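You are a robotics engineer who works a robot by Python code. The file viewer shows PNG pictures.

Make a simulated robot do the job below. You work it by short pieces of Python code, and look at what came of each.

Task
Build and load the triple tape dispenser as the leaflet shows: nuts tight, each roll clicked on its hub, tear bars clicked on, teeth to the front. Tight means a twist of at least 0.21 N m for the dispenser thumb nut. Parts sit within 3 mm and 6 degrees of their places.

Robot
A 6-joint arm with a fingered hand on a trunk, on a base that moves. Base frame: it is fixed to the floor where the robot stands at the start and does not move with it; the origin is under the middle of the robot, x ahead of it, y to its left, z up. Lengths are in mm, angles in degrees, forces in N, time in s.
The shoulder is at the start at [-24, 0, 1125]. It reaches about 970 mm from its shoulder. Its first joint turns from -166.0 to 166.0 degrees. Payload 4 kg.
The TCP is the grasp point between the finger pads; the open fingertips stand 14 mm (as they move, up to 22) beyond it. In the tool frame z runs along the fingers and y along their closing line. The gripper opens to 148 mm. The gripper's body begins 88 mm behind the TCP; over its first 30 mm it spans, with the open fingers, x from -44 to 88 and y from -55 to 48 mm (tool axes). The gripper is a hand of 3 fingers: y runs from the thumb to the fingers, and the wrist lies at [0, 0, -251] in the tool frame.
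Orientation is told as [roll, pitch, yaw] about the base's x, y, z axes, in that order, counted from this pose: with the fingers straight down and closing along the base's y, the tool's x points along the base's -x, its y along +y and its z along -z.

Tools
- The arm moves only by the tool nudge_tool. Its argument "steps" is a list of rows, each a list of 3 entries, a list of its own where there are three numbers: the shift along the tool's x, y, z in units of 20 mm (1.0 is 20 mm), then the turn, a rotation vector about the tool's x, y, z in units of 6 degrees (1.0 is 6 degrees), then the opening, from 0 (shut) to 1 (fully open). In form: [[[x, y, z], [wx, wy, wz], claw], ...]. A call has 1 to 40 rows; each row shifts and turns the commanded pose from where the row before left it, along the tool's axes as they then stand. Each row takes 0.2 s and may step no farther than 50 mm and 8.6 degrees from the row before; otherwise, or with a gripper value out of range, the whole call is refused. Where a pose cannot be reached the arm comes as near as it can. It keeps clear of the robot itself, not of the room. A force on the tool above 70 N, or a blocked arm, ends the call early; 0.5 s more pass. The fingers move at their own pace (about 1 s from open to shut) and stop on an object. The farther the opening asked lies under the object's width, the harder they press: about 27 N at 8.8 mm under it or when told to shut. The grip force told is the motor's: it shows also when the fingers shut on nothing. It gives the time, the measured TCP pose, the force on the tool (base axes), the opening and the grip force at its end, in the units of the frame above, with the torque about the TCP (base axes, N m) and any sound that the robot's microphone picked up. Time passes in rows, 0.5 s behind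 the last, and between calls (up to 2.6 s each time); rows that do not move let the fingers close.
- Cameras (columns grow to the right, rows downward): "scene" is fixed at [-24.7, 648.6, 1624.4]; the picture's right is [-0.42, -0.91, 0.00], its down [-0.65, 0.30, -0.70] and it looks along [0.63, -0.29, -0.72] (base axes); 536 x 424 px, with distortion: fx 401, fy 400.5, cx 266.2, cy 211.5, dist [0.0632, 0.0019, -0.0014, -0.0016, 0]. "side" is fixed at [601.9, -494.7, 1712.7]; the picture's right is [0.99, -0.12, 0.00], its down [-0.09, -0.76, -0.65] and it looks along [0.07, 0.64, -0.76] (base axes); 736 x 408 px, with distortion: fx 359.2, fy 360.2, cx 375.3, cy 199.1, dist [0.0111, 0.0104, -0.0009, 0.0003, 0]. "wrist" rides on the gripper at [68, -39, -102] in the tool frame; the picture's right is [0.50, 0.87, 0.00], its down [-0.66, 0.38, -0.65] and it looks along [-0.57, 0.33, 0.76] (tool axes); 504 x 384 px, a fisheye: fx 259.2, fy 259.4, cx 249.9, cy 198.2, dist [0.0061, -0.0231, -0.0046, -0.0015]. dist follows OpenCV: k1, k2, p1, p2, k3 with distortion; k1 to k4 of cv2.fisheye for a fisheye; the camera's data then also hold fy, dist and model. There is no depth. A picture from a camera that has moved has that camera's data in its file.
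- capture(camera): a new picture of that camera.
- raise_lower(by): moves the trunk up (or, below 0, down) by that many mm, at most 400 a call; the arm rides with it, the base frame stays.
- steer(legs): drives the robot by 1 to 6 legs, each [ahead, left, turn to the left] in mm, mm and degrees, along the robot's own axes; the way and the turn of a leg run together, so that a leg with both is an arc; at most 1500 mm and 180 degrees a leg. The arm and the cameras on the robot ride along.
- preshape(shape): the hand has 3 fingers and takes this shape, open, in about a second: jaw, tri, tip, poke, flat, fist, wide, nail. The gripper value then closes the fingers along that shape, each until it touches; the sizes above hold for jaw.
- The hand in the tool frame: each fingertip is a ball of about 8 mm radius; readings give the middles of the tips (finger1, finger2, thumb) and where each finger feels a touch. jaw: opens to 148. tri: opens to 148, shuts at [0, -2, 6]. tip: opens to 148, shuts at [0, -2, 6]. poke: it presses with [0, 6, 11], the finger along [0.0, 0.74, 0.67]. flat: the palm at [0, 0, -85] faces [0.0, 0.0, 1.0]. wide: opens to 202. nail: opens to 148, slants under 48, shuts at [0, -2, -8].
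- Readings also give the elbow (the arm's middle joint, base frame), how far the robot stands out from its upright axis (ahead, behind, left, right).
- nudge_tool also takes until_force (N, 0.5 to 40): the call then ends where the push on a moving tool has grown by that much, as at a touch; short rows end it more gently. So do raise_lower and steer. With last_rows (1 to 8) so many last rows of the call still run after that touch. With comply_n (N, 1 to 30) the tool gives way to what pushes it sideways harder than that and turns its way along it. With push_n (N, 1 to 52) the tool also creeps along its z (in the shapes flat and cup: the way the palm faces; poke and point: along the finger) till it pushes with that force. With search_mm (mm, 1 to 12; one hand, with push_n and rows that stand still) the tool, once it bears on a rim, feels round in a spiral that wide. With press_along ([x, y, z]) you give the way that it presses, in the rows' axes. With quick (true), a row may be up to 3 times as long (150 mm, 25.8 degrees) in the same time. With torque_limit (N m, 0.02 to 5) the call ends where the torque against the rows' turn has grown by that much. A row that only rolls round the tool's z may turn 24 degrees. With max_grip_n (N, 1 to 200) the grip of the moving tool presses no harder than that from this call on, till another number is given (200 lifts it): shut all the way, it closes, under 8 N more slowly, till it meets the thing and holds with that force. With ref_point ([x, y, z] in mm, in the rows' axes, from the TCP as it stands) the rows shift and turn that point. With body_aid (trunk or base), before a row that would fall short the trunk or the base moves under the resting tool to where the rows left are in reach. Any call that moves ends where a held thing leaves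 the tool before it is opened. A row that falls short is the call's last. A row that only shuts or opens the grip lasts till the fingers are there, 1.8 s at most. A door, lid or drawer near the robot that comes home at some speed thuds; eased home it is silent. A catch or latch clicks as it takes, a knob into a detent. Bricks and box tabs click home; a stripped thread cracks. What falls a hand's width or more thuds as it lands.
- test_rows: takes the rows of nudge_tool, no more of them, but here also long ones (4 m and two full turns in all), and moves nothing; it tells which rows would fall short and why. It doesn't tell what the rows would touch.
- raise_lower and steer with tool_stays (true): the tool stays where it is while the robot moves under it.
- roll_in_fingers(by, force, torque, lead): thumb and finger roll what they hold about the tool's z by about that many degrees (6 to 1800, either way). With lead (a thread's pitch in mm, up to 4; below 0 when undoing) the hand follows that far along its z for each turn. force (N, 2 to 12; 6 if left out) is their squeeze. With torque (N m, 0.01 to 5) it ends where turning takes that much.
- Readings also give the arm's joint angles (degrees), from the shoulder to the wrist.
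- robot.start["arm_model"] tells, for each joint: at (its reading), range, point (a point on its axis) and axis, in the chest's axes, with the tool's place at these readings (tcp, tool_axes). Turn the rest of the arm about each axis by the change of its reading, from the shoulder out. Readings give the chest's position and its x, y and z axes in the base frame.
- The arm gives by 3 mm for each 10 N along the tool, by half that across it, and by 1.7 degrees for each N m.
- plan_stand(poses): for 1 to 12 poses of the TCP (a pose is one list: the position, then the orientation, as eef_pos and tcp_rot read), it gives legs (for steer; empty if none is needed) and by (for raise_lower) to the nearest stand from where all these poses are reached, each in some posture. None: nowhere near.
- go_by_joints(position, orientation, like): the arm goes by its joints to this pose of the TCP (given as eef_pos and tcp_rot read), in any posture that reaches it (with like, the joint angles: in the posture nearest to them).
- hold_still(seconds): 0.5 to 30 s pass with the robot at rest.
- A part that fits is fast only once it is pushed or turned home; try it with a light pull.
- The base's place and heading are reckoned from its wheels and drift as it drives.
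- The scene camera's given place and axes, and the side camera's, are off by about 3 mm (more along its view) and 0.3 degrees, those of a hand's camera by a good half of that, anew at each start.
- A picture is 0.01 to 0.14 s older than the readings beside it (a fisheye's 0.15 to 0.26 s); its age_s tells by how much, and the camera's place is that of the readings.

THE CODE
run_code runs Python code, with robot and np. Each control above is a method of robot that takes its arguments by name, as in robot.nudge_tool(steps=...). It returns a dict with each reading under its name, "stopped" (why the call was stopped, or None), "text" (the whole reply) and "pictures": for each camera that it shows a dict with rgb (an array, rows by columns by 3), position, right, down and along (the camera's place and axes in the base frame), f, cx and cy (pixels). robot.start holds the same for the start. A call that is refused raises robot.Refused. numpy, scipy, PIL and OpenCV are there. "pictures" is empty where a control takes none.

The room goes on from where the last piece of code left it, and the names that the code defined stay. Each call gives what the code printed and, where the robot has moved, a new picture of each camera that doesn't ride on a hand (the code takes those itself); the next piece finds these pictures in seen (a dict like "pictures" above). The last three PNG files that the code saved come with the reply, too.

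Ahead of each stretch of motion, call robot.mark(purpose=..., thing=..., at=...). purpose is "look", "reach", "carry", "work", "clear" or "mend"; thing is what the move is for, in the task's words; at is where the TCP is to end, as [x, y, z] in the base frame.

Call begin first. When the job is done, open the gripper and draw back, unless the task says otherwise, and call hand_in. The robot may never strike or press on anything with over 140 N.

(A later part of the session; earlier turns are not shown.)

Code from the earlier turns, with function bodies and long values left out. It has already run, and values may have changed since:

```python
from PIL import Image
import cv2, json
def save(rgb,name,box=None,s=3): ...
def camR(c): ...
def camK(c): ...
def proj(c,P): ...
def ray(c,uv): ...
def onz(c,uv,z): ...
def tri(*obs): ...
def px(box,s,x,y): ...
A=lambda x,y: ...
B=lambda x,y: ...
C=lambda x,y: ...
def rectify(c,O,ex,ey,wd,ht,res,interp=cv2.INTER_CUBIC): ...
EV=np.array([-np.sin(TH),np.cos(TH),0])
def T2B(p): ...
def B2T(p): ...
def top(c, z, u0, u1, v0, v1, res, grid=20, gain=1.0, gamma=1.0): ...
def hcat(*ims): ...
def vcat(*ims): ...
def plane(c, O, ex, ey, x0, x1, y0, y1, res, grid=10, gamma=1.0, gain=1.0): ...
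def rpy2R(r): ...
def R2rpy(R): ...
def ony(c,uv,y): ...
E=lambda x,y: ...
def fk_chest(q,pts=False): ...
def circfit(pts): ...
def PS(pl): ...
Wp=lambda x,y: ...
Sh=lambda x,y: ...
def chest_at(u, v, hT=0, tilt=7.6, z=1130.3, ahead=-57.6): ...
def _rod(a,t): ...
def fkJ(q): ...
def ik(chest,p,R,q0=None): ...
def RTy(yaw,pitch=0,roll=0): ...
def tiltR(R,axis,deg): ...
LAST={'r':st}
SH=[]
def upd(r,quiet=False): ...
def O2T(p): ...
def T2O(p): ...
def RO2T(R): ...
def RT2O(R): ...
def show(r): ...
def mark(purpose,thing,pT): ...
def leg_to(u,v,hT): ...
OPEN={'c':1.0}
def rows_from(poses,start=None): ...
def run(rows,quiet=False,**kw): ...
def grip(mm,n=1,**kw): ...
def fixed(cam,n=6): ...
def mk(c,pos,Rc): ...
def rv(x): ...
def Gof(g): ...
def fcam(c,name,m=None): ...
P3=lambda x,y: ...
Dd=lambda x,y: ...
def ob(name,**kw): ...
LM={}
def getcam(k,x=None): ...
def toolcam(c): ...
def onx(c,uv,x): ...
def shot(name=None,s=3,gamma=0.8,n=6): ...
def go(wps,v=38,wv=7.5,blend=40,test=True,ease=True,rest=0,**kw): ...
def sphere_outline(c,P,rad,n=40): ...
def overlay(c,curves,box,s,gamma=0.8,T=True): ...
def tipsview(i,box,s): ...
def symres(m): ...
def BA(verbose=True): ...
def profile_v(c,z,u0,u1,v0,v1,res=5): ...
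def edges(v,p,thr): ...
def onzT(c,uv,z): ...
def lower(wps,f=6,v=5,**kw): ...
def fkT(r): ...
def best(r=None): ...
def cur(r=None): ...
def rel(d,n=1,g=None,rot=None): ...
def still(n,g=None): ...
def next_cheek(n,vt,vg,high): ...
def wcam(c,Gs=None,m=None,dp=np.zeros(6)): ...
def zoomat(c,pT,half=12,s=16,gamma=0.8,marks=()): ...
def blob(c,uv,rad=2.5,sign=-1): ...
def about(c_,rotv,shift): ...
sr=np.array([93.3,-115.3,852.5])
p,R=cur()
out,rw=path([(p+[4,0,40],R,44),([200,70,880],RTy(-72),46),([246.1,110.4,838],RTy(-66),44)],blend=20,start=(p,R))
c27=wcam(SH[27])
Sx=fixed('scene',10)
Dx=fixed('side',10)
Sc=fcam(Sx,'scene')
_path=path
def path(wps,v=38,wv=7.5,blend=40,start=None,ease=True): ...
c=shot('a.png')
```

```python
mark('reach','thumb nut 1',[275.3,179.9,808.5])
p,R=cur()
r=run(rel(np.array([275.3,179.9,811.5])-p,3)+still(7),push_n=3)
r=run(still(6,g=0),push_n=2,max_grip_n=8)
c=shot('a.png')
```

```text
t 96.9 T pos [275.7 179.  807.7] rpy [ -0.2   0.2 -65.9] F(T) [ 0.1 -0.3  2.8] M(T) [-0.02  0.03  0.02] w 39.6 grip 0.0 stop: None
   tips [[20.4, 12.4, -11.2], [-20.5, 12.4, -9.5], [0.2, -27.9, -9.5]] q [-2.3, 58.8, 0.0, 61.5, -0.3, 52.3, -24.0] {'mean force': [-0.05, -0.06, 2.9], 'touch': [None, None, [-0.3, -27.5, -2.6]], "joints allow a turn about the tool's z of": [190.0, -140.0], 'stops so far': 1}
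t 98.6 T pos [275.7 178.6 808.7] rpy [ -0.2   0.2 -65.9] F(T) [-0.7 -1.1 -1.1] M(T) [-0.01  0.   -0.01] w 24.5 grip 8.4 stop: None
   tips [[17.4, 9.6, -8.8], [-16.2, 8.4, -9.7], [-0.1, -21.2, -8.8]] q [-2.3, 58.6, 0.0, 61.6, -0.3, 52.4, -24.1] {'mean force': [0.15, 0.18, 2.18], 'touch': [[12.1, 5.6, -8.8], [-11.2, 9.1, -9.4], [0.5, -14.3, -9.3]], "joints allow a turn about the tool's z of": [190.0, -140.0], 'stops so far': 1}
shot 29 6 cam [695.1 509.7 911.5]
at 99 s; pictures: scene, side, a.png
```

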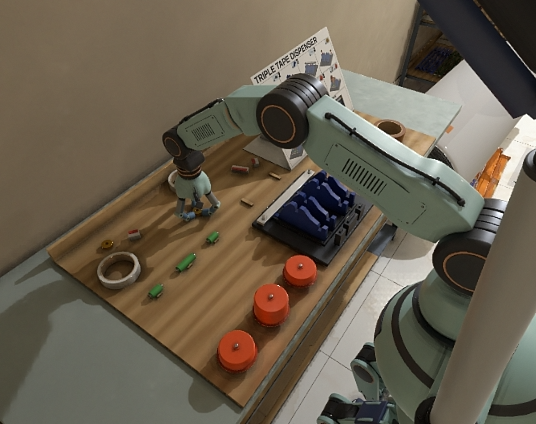

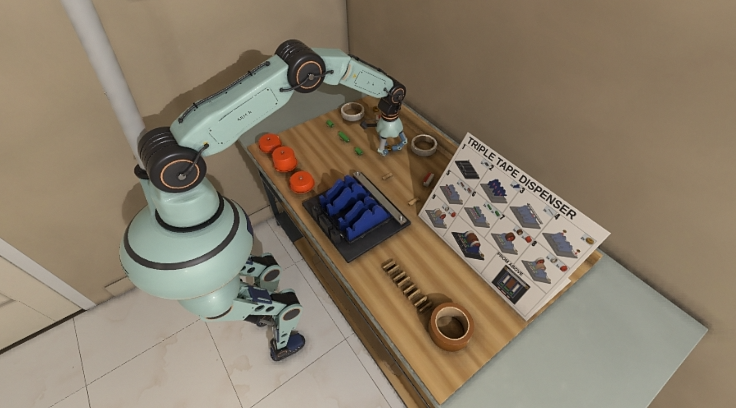

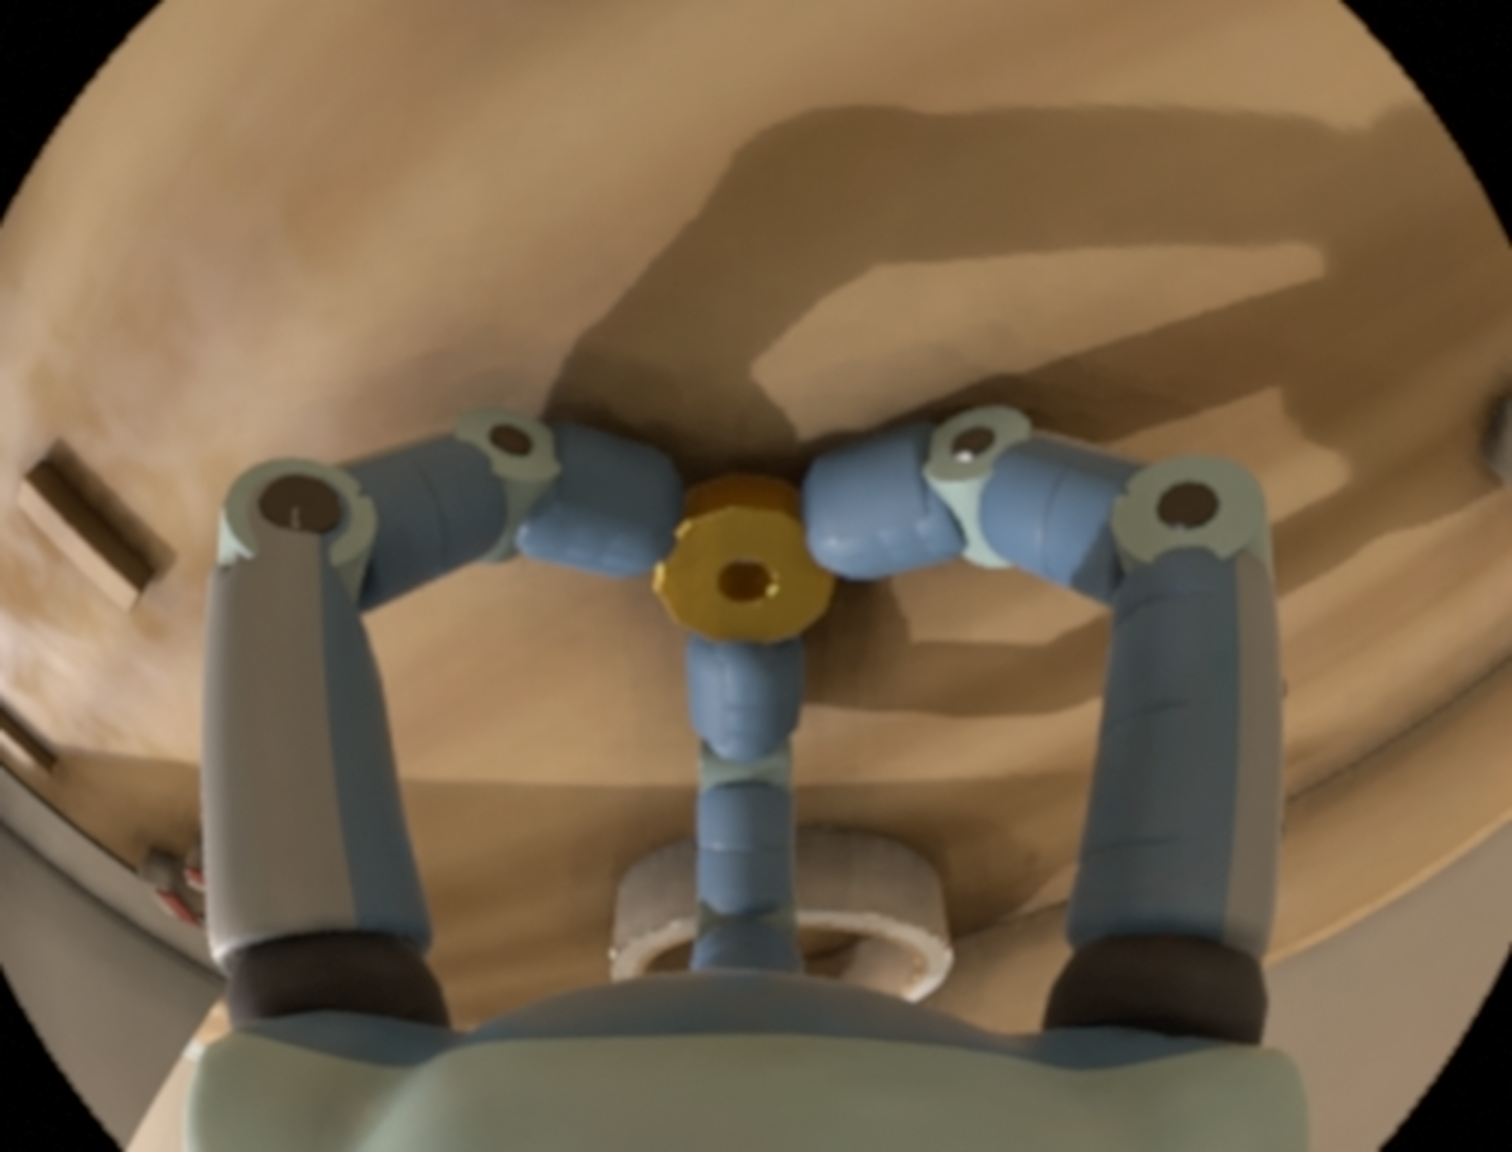

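```python
mark('carry','thumb nut 1',[93.3,-115.3,850])
p,R=cur()
r=go([(p+[0,0,45],RTy(-66)),([140,-70,890],None),([93.3,-115.3,876],None)],v=34,blend=25,rest=3)
c=shot('a.png')
cw=wcam(c)
hcat(zoomat(cw,sr,40,10,marks=[[sr-[0,0,15]]])).save('b.png')
```

```text
t 101.9 T pos [  91.  -113.9  876.3] rpy [  0.1   0.1 -65.9] F(T) [0.1 0.3 0. ] M(T) [0.   0.01 0.01] w 23.5 grip 7.6 stop: None
   tips [[17.4, 9.6, -8.8], [-16.2, 8.4, -9.7], [-0.1, -21.2, -8.8]] q [30.0, 39.1, 0.0, 92.5, 5.8, 42.0, -60.5] {'mean force': [0.28, -0.05, -0.49], 'touch': [[11.5, 6.5, -9.4], [-10.2, 8.5, -9.5], [2.0, -14.2, -9.2]], "joints allow a turn about the tool's z of": [230.0, -110.0], 'stops so far': 1}
shot 30 6 cam [681.9 163.5 978.5]
at 102 s; pictures: scene, side, a.png, b.png
```

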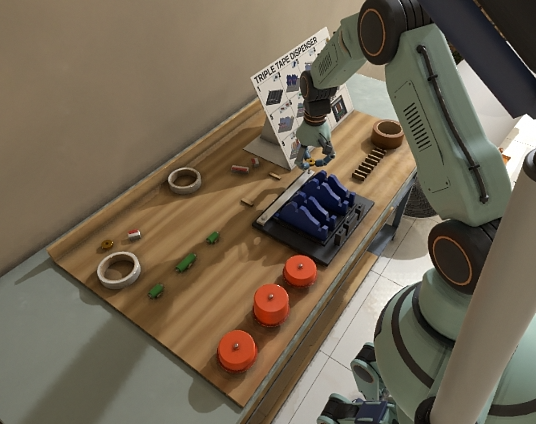

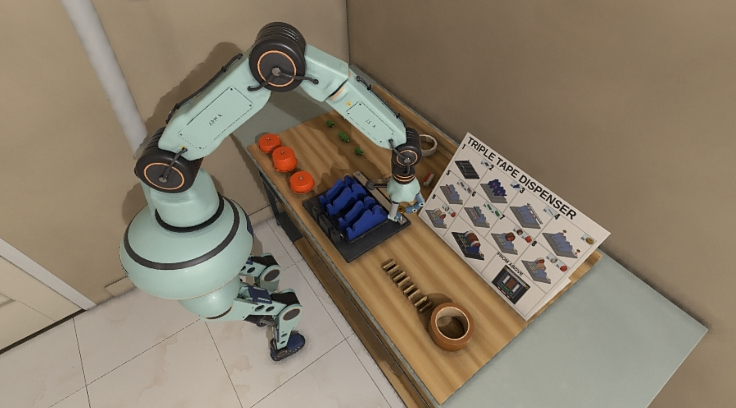

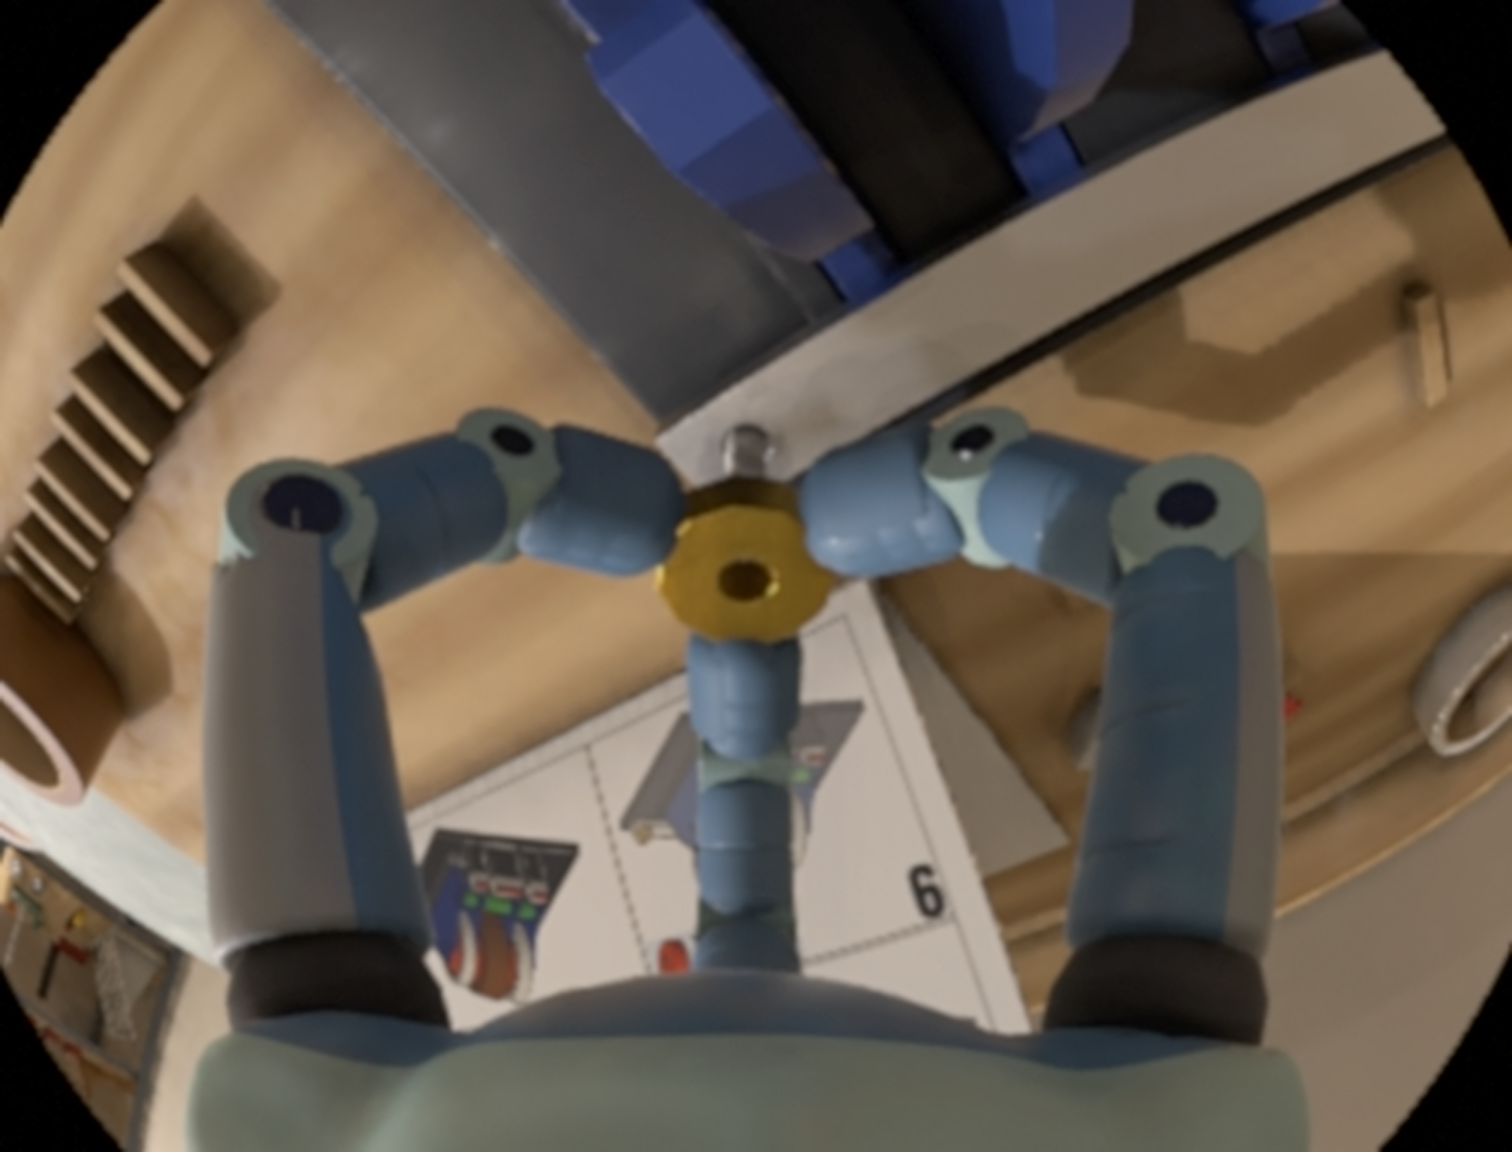

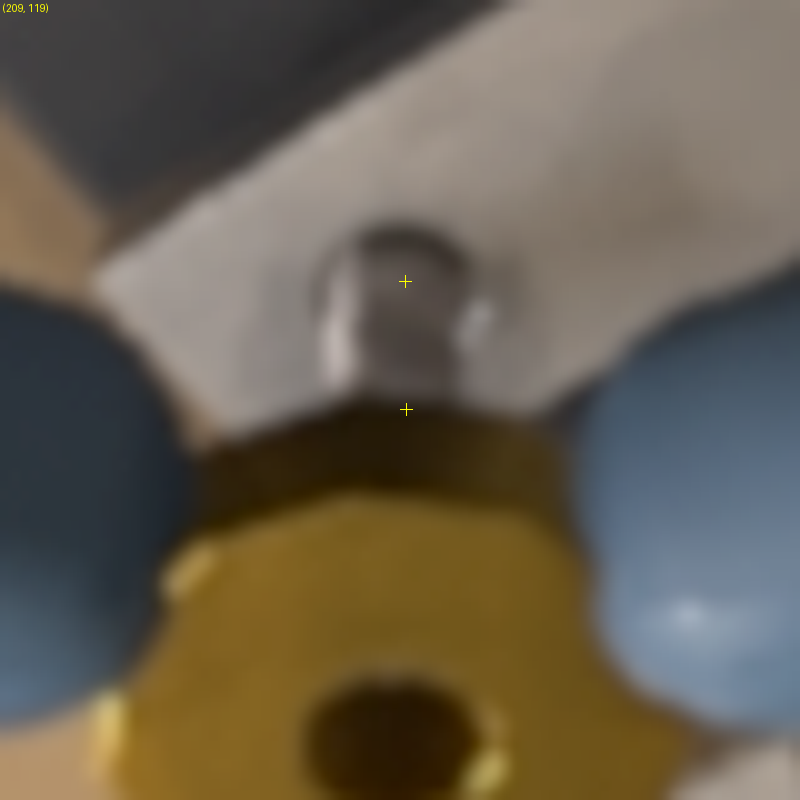

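```python
tc=toolcam(SH[30])
for z in (-10,-11,-12): print(onz(tc,P3(745,580),z))
c28=wcam(SH[28]);c29=wcam(SH[29]);print(B2T(tri((c28,P3(747,503)),(c29,P3(745,580)))[0]))
for z in (836,837,838): print(onzT(cw,px((209,119),10,396,290),z))
p,R=cur();nt=onz(tc,P3(745,580),-10.5);print('nut T',B2T(cw['position'])+R@(nt-tc['position']))
```

```text
[  0.36  -0.78 -10.  ]
[  1.09  -1.19 -11.  ]
[  1.82  -1.6  -12.  ]
[274.78 179.5  819.66]
[  94.13 -116.68  836.  ]
[  93.67 -116.34  837.  ]
[  93.21 -116.    838.  ]
nut T [  90.35 -113.55  886.99]
at 102 s; pictures: none, as the robot has not moved
```

```python
r=run(rel([3.1,-2.6,-10])+rel([0,0,-8])+still(10),push_n=3)
c=shot('a.png')
save(fixed('scene')['rgb'],'b.png',(280,130,350,200),12)
```

```text
t 104.5 T pos [  94.2 -116.4  847.7] rpy [  0.1   0.1 -65.9] F(T) [-0.1 -0.  -0.4] M(T) [-0.01 -0.03 -0.01] w 23.4 grip 7.8 stop: None
   tips [[17.4, 9.6, -8.8], [-16.2, 8.4, -9.7], [-0.1, -21.2, -8.8]] q [29.8, 42.6, 0.0, 91.3, 6.0, 39.7, -60.7] {'mean force': [-0.43, 0.24, 0.09], 'touch': [[11.6, 5.7, -9.6], [-10.5, 7.1, -9.4], [0.9, -13.8, -9.4]], "joints allow a turn about the tool's z of": [230.0, -110.0], 'stops so far': 1}
shot 31 6 cam [684.2 162.1 949.7]
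at 105 s; pictures: scene, side, a.png, b.png
```

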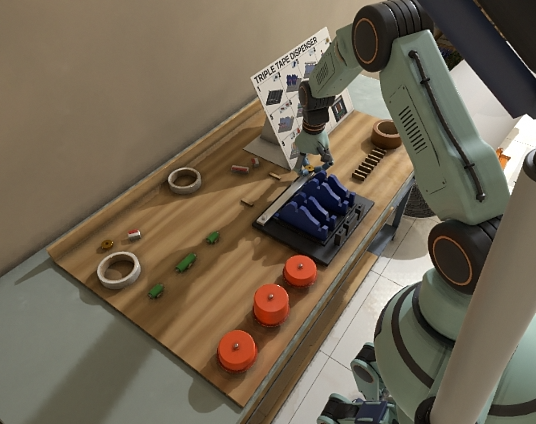

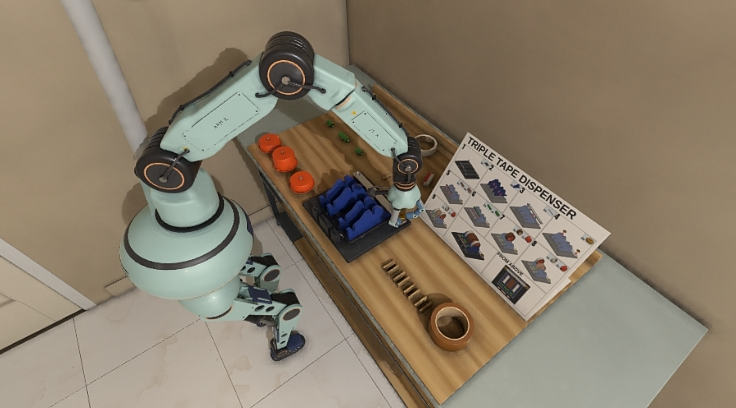

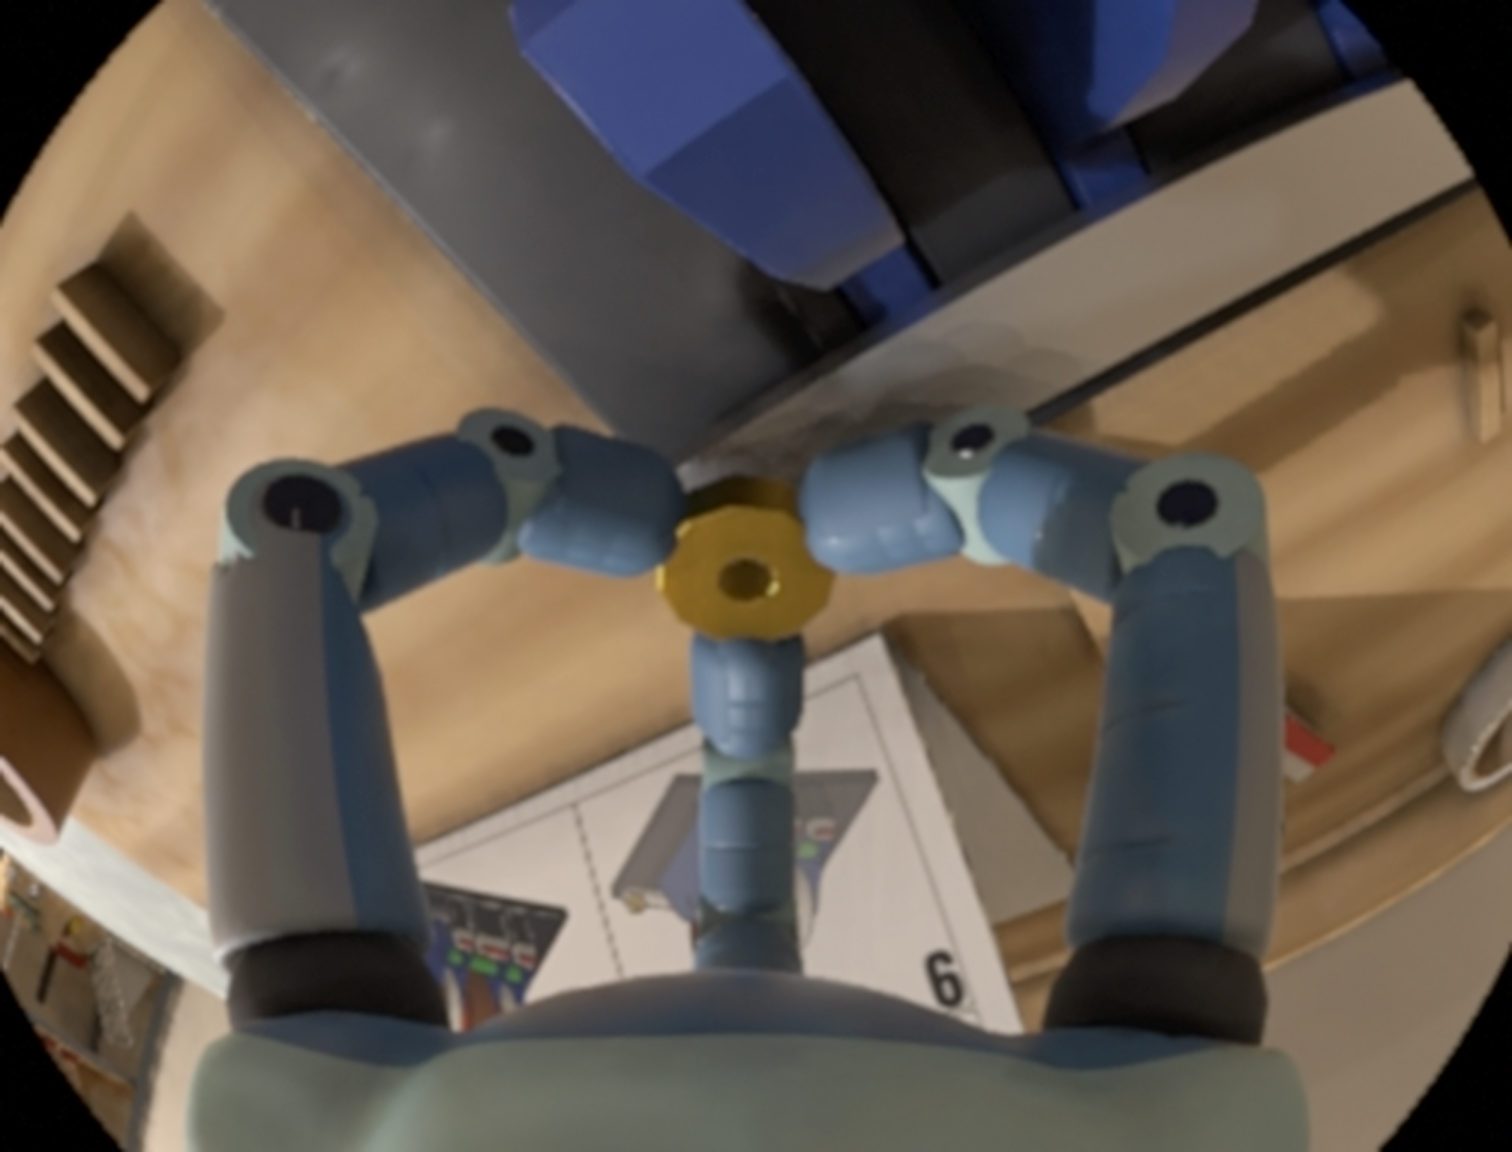

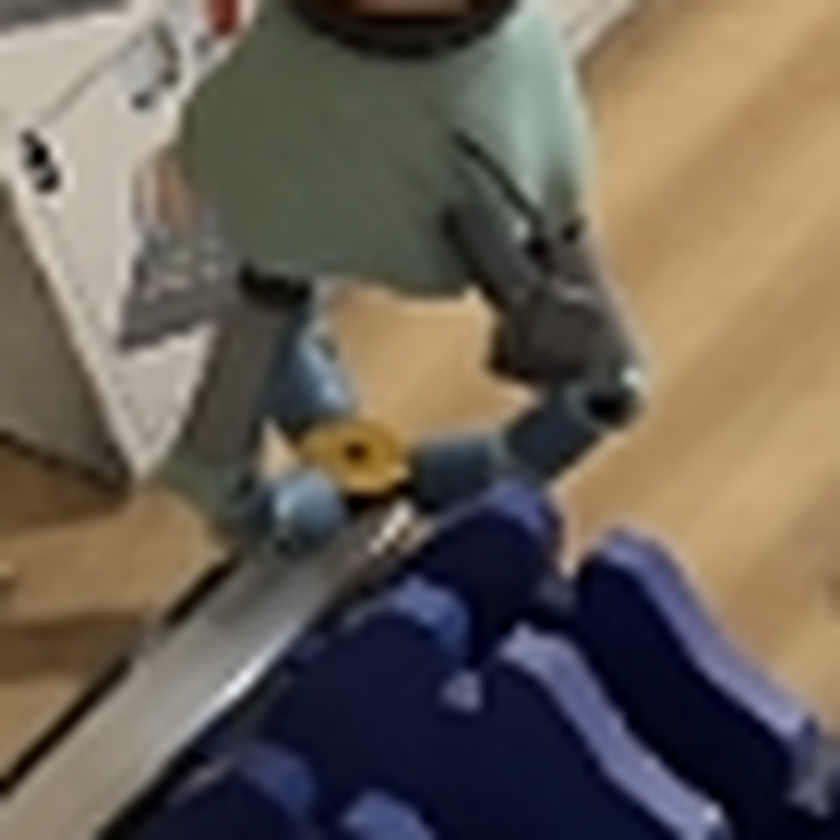

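```python
r=run(still(6),push_n=3)
```

```text
t 106.0 T pos [  94.  -116.1  843.6] rpy [  0.1   0.  -65.9] F(T) [-1.   1.3  3. ] M(T) [-0.03 -0.01  0.  ] w 23.8 grip 8.0 stop: None
   tips [[17.4, 9.6, -8.8], [-15.1, 9.1, -9.0], [-0.1, -21.2, -8.8]] q [29.8, 43.0, 0.0, 91.4, 6.1, 39.2, -60.7] {'mean force': [-1.3, 0.88, 1.1], 'touch': [[11.8, 6.0, -9.2], [-9.9, 8.3, -9.0], [1.8, -13.1, -8.8]], "joints allow a turn about the tool's z of": [230.0, -110.0], 'stops so far': 1}
at 106 s; pictures: scene, side
```

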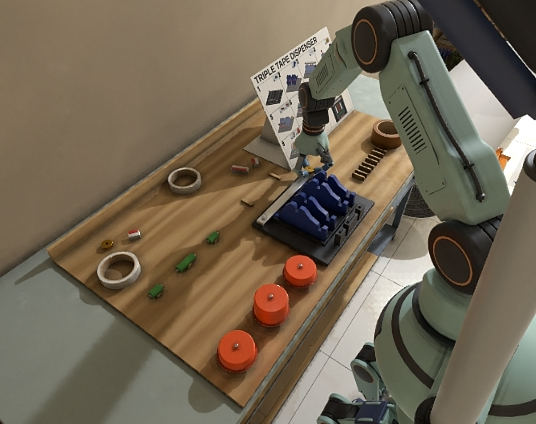

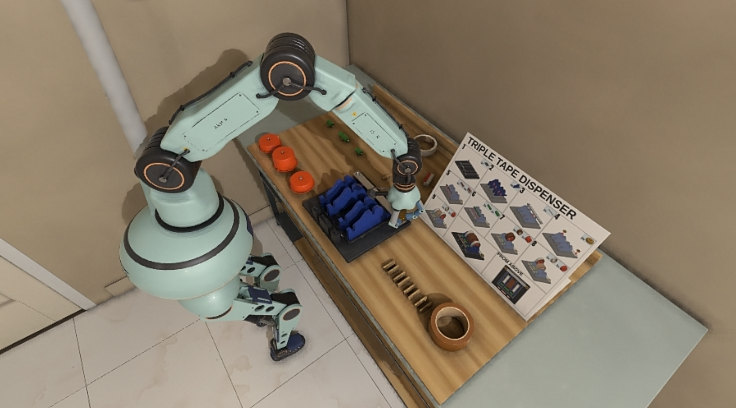

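```python
mark('work','thumb nut 1',[94,-116,837])
r=upd(robot.roll_in_fingers(by=35,force=6,lead=1.25));print(r['text'])
c=shot('a.png')
```

```text
t 111.9 T pos [  93.6 -116.9  842.8] rpy [  -0.1    0.2 -100.9] F(T) [-0.6  0.2 -0.8] M(T) [0.03 0.01 0.02] w 32.7 grip 0.2 stop: None
   tips [[22.1, 12.7, -8.3], [-21.6, 11.2, -7.6], [-0.4, -25.4, -8.1]] q [29.8, 43.1, 0.0, 91.3, 6.1, 39.2, -25.8] {'mean force': [-0.5, -0.2, 1.03], 'stops so far': 1, 'fingers rolled': 35.0, 'strokes': 1}
time: 111.9
eef_pos: [762.0, 154.2, 842.2]
tcp_rot: [-0.1, 0.2, -70.8]
wrist_force: [-0.6, -0.1, -0.8]
mean force: [-0.5, -0.2, 1.03]
torque: [0.02, 0.02, 0.02]
gripper_width: 32.7
finger_force: 0.2
shape: nail
fingertips: [[22.1, 12.7, -8.3], [-21.6, 11.2, -7.6], [-0.4, -25.4, -8.1]]
joint angles: [29.8, 43.1, 0.0, 91.3, 6.1, 39.2, -25.8]
elbow: [517.1, 181.4, 1338.1]
trunk travel left (down, up): [-275.0, 42.0]
robot x, y, heading: [222.8, 187.6, 27.9]
stands out: [519.0, 278.0, 334.0, 350.0]
chest position: [180.0, 160.4, 1129.3]
chest axes: [[0.8776, 0.4607, -0.1322], [-0.4648, 0.8854, 0.0], [0.1171, 0.0615, 0.9912]]
stops so far: 1
fingers rolled: 35.0
strokes: 1
shot 32 6 cam [703.7 204.8 944.8]
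at 112 s; pictures: scene, side, a.png
```

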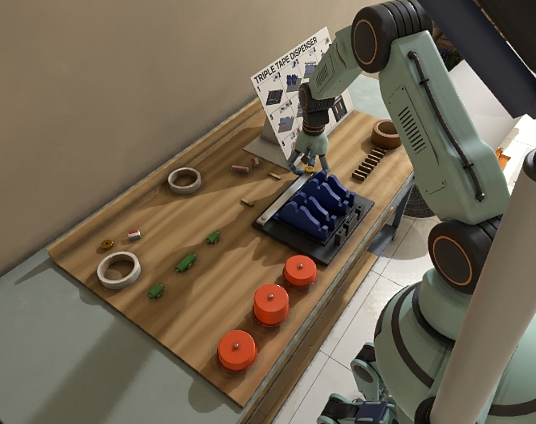

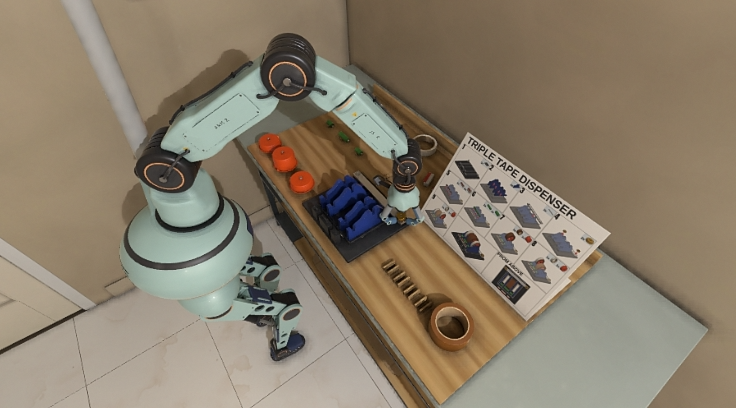

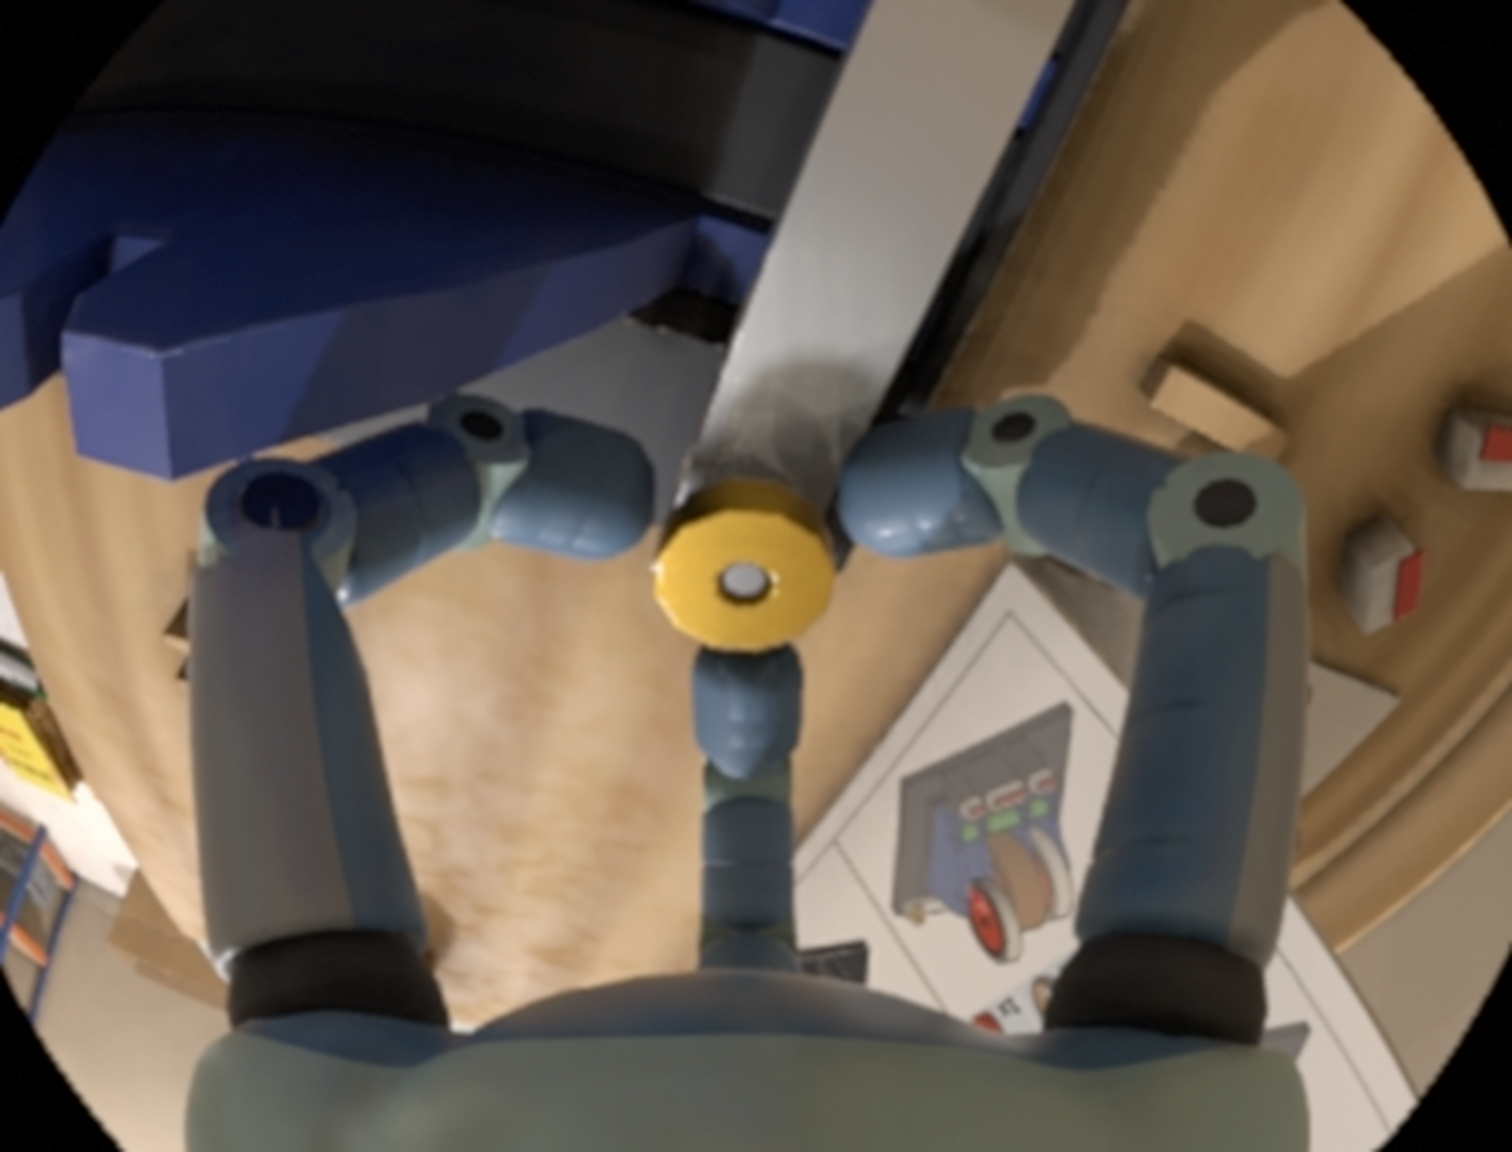

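```python
tc=toolcam(SH[32])
for n,a,b in [('jaw r24.6',(328,508),(548,462)),('jaw r29.5',(322,509),(530,447)),('jaw r15',(400,520),(608,482)),('nail r21',(300,503),(510,440)),('nail r25.4',(280,502),(481,425)),('nail r29.6',(253,502),(446,411))]:
    print(n,onx(tc,P3(*a),9.5),onx(tc,P3(*b),9.5))
c26=wcam(SH[26]);c24=wcam(SH[24]);c32=wcam(SH[32]);c13=wcam(SH[13])
hcat(plane(c24,[0,39,0],[1,0,0],[0,0,1],-10,80,825,910,7,5,gamma=0.5),plane(c32,[0,-69.6,0],[1,0,0],[0,0,1],-10,80,825,910,7,5,gamma=0.5)).save('a.png')
Image.fromarray(rectify(c32,LM['leafTL'],-EV,(LM['leafBL']-LM['leafTL'])/np.linalg.norm(LM['leafBL']-LM['leafTL']),418,300,9,cv2.INTER_LANCZOS4)).crop((0,1750,1300,2700)).save('b.png')
```

```text
jaw r24.6 [  9.5  -57.   -40.59] [  9.5  -35.97 -15.95]
jaw r29.5 [  9.5  -57.52 -41.1 ] [  9.5  -39.   -14.41]
jaw r15 [  9.5  -49.21 -37.8 ] [  9.5  -27.34 -14.5 ]
nail r21 [  9.5  -60.05 -41.62] [  9.5  -41.86 -14.81]
nail r25.4 [  9.5  -62.04 -42.71] [  9.5  -46.32 -14.3 ]
nail r29.6 [  9.5  -64.63 -44.35] [  9.5  -51.47 -14.58]
at 112 s; pictures: a.png, b.png
```

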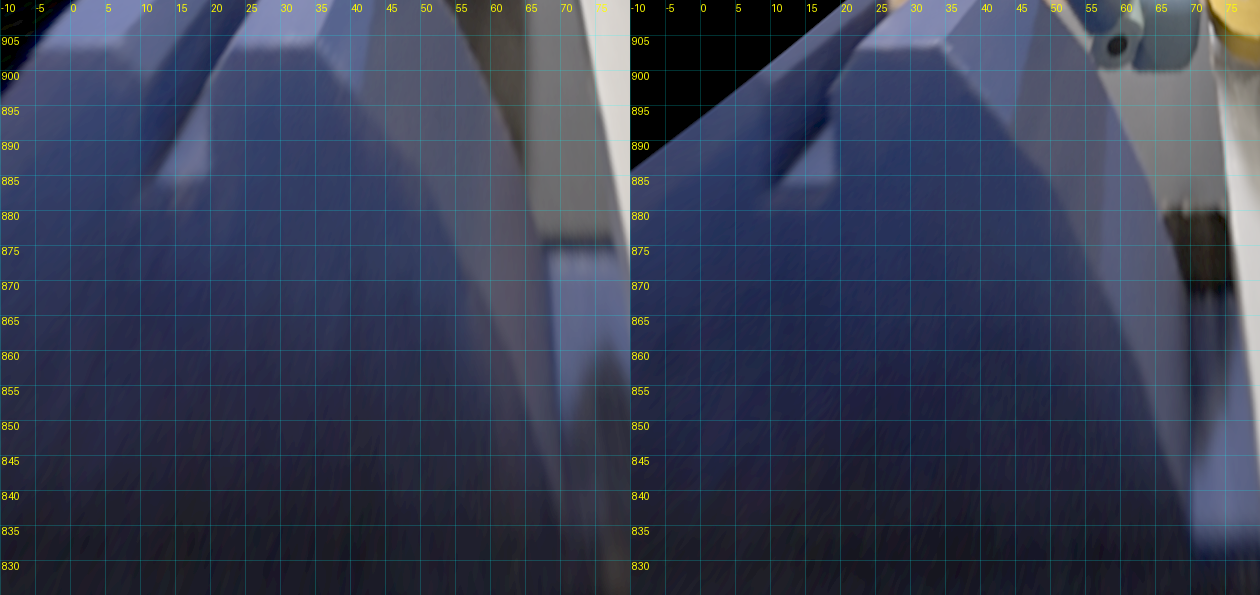

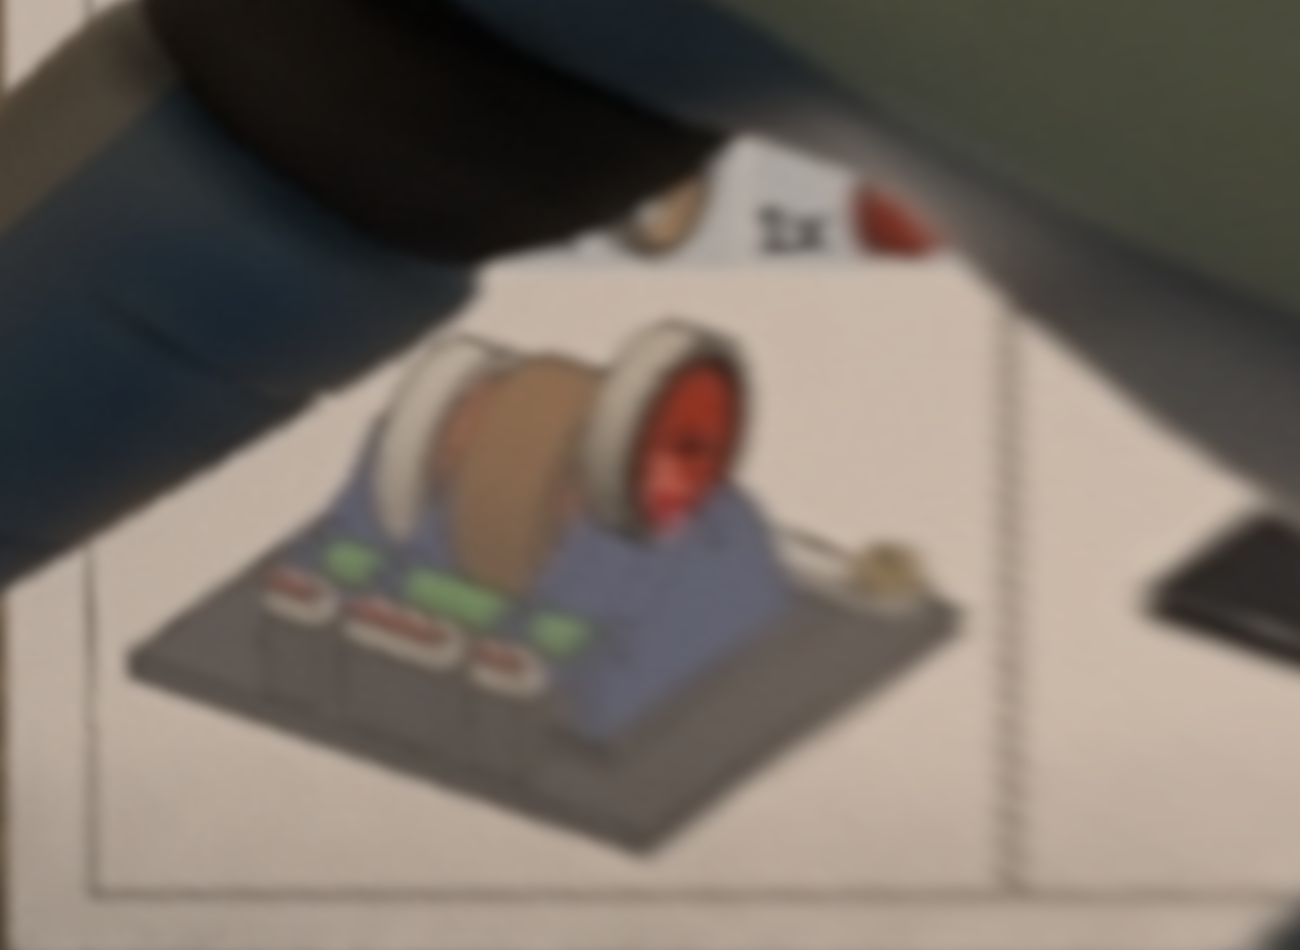

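```python
def stroke_rows(n,back=72,lead=0.0,gopen=33,first_back=None):
    rows=[]
    for i in range(n):
        b=back if (i or first_back is None) else first_back
        if i or OPEN['c']<0.1: rows.append([[0,0,0],[0,0,0],gopen/148])
        k=int(np.ceil(b/24-1e-6))
        rows+=[[[0,0,0],[0,0,-b/6/k],gopen/148]]*k if k else []
        rows.append([[0,0,0],[0,0,0],0.0])
        rows+=[[[0,0,lead*back/360/3/20],[0,0,back/18],0.0]]*3
    return rows
OPEN['c']=33/148
r=run(stroke_rows(5,lead=1.25,first_back=67.9)+still(1,g=0),max_grip_n=12,ref_point=[0.7,-1.3,0],torque_limit=0.12)
c=shot('a.png')
```

```text
t 125.8 T pos [  94.3 -117.6  841.4] rpy [  -0.1   -0.2 -104.9] F(T) [1.5 0.1 0. ] M(T) [0.02 0.01 0.02] w 23.0 grip 9.7 stop: None
   tips [[16.2, 9.8, -9.1], [-13.8, 9.6, -9.5], [0.4, -19.8, -8.6]] q [29.7, 43.3, 0.0, 91.3, 5.7, 38.9, -21.5] {'touch': [[11.7, 6.0, -8.3], [-10.0, 4.7, -9.5], [0.0, -14.7, -8.7]], "joints allow a turn about the tool's z of": [190.0, -150.0], 'stops so far': 1}
shot 33 6 cam [707.8 209.6 941.9]
at 126 s; pictures: scene, side, a.png
```

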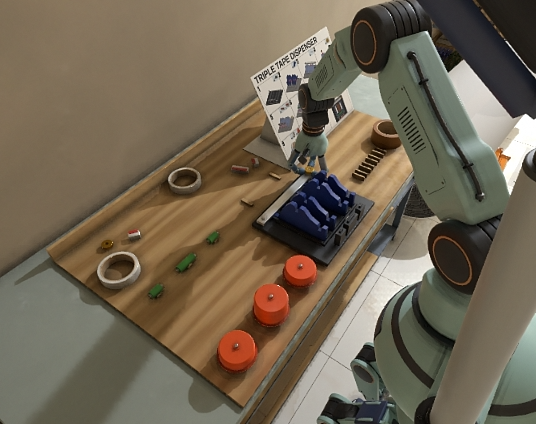

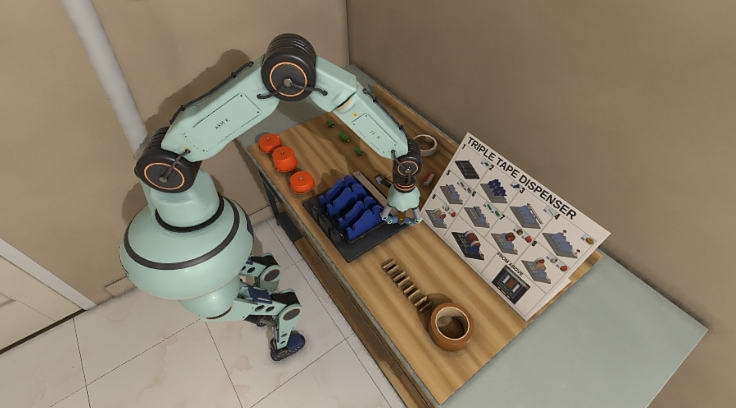

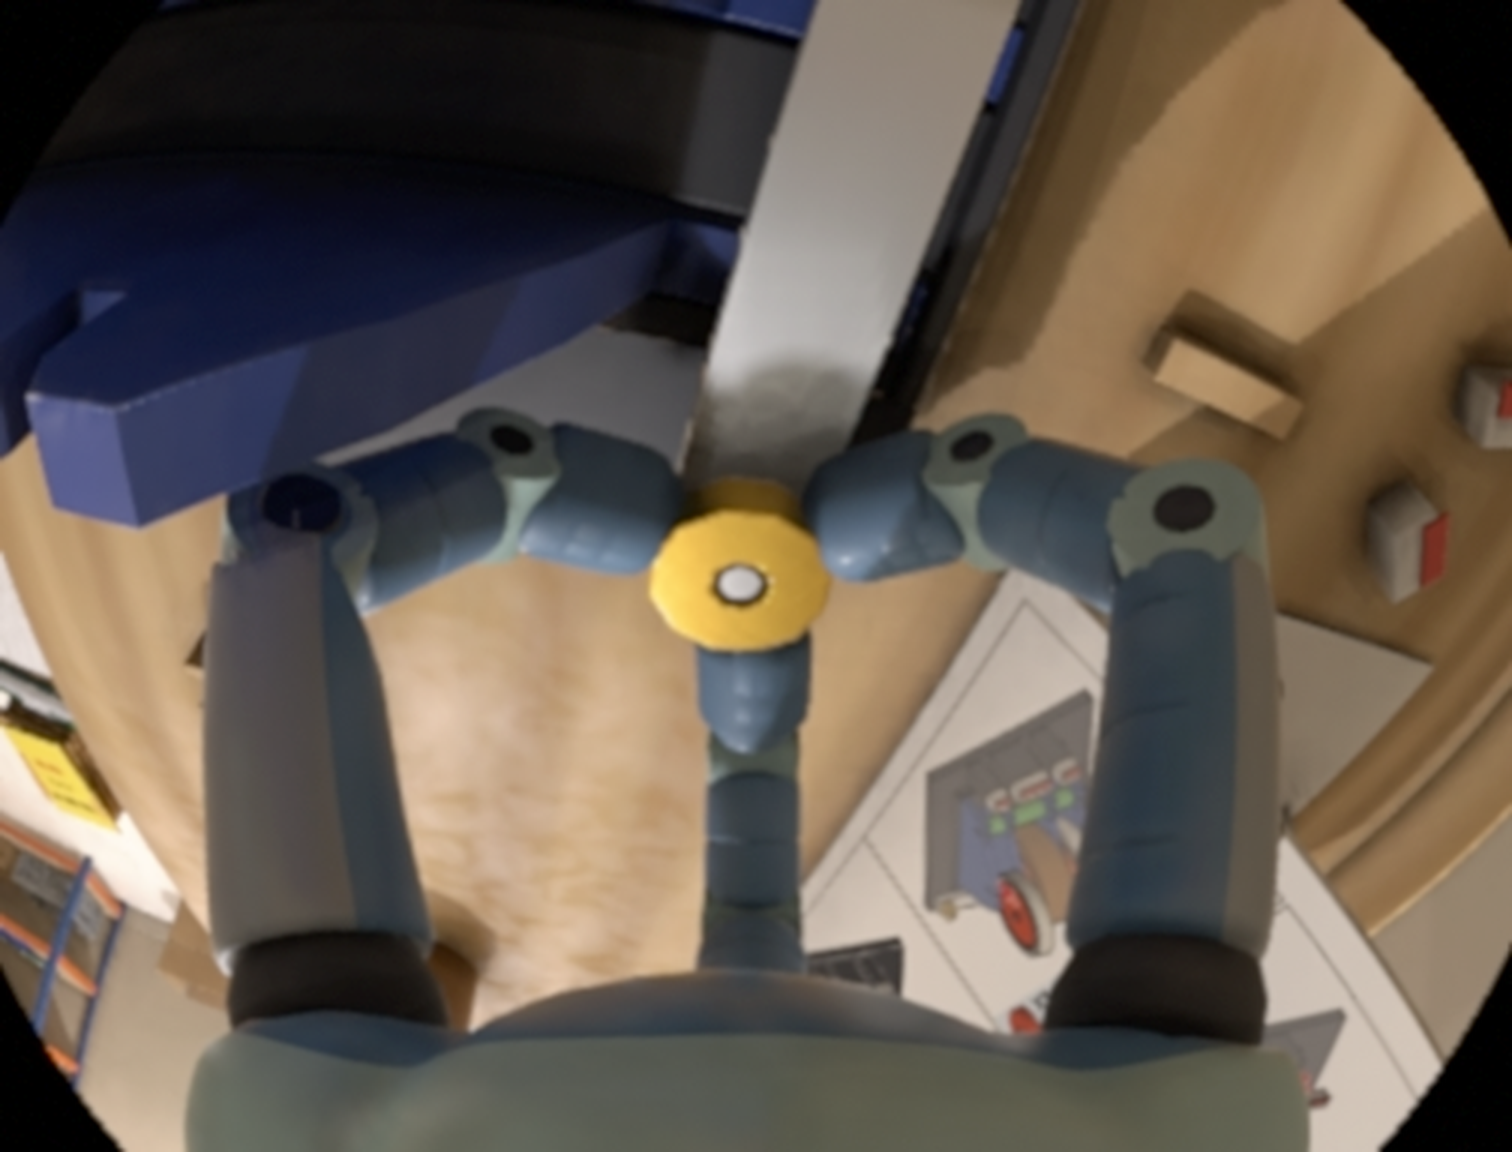

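```python
def crop(c,box=(215,150,280,225),s=6): return overlay(c,[],box,s)
ims=[crop(SH[32]),crop(SH[33])]
for i in range(2):
    r=run(stroke_rows(5,lead=1.0),max_grip_n=12,ref_point=[0.5,-1.4,0],torque_limit=0.12)
    ims.append(crop(shot()))
    if r['stopped']: break
hcat(*ims).save('a.png')
```

```text
t 141.0 T pos [  94.  -116.4  838.9] rpy [   0.    -0.1 -105. ] F(T) [ 0.2 -0.1 -0.2] M(T) [0.02 0.02 0.04] w 23.3 grip 8.4 stop: None
   tips [[15.1, 9.3, -9.3], [-14.4, 9.9, -9.0], [0.4, -19.8, -8.6]] q [29.7, 43.5, 0.0, 91.3, 5.9, 38.8, -21.5] {'touch': [[11.2, 5.9, -8.8], [-10.9, 5.4, -9.5], [1.5, -14.5, -9.8]], "joints allow a turn about the tool's z of": [190.0, -150.0], 'stops so far': 1}
shot 34 6 cam [707.5 210.3 942.3]
t 155.4 T pos [  96.6 -116.7  839.6] rpy [   0.    -0.3 -103.9] F(T) [2.2 1.8 2.5] M(T) [-0.03  0.07  0.21] w 23.0 grip 12.2 stop: stopped in row 40: the torque grew by the amount asked; the commanded pose is now the measured one
   tips [[14.2, 8.0, -10.1], [-9.4, 15.3, -9.2], [-0.3, -23.3, -8.4]] q [29.5, 43.7, 0.0, 90.8, 5.6, 38.9, -22.2] {'touch': [[10.4, 4.4, -10.0], [-7.9, 9.5, -1.9], [4.0, -18.6, -2.6]], "joints allow a turn about the tool's z of": [190.0, -150.0], 'stops so far': 1, 'stopped in row 40': 'the torque grew by the amount asked; the commanded pose is now the measured one'}
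shot 35 6 cam [708.6 208.5 940.1]
at 155 s; pictures: scene, side, a.png
```

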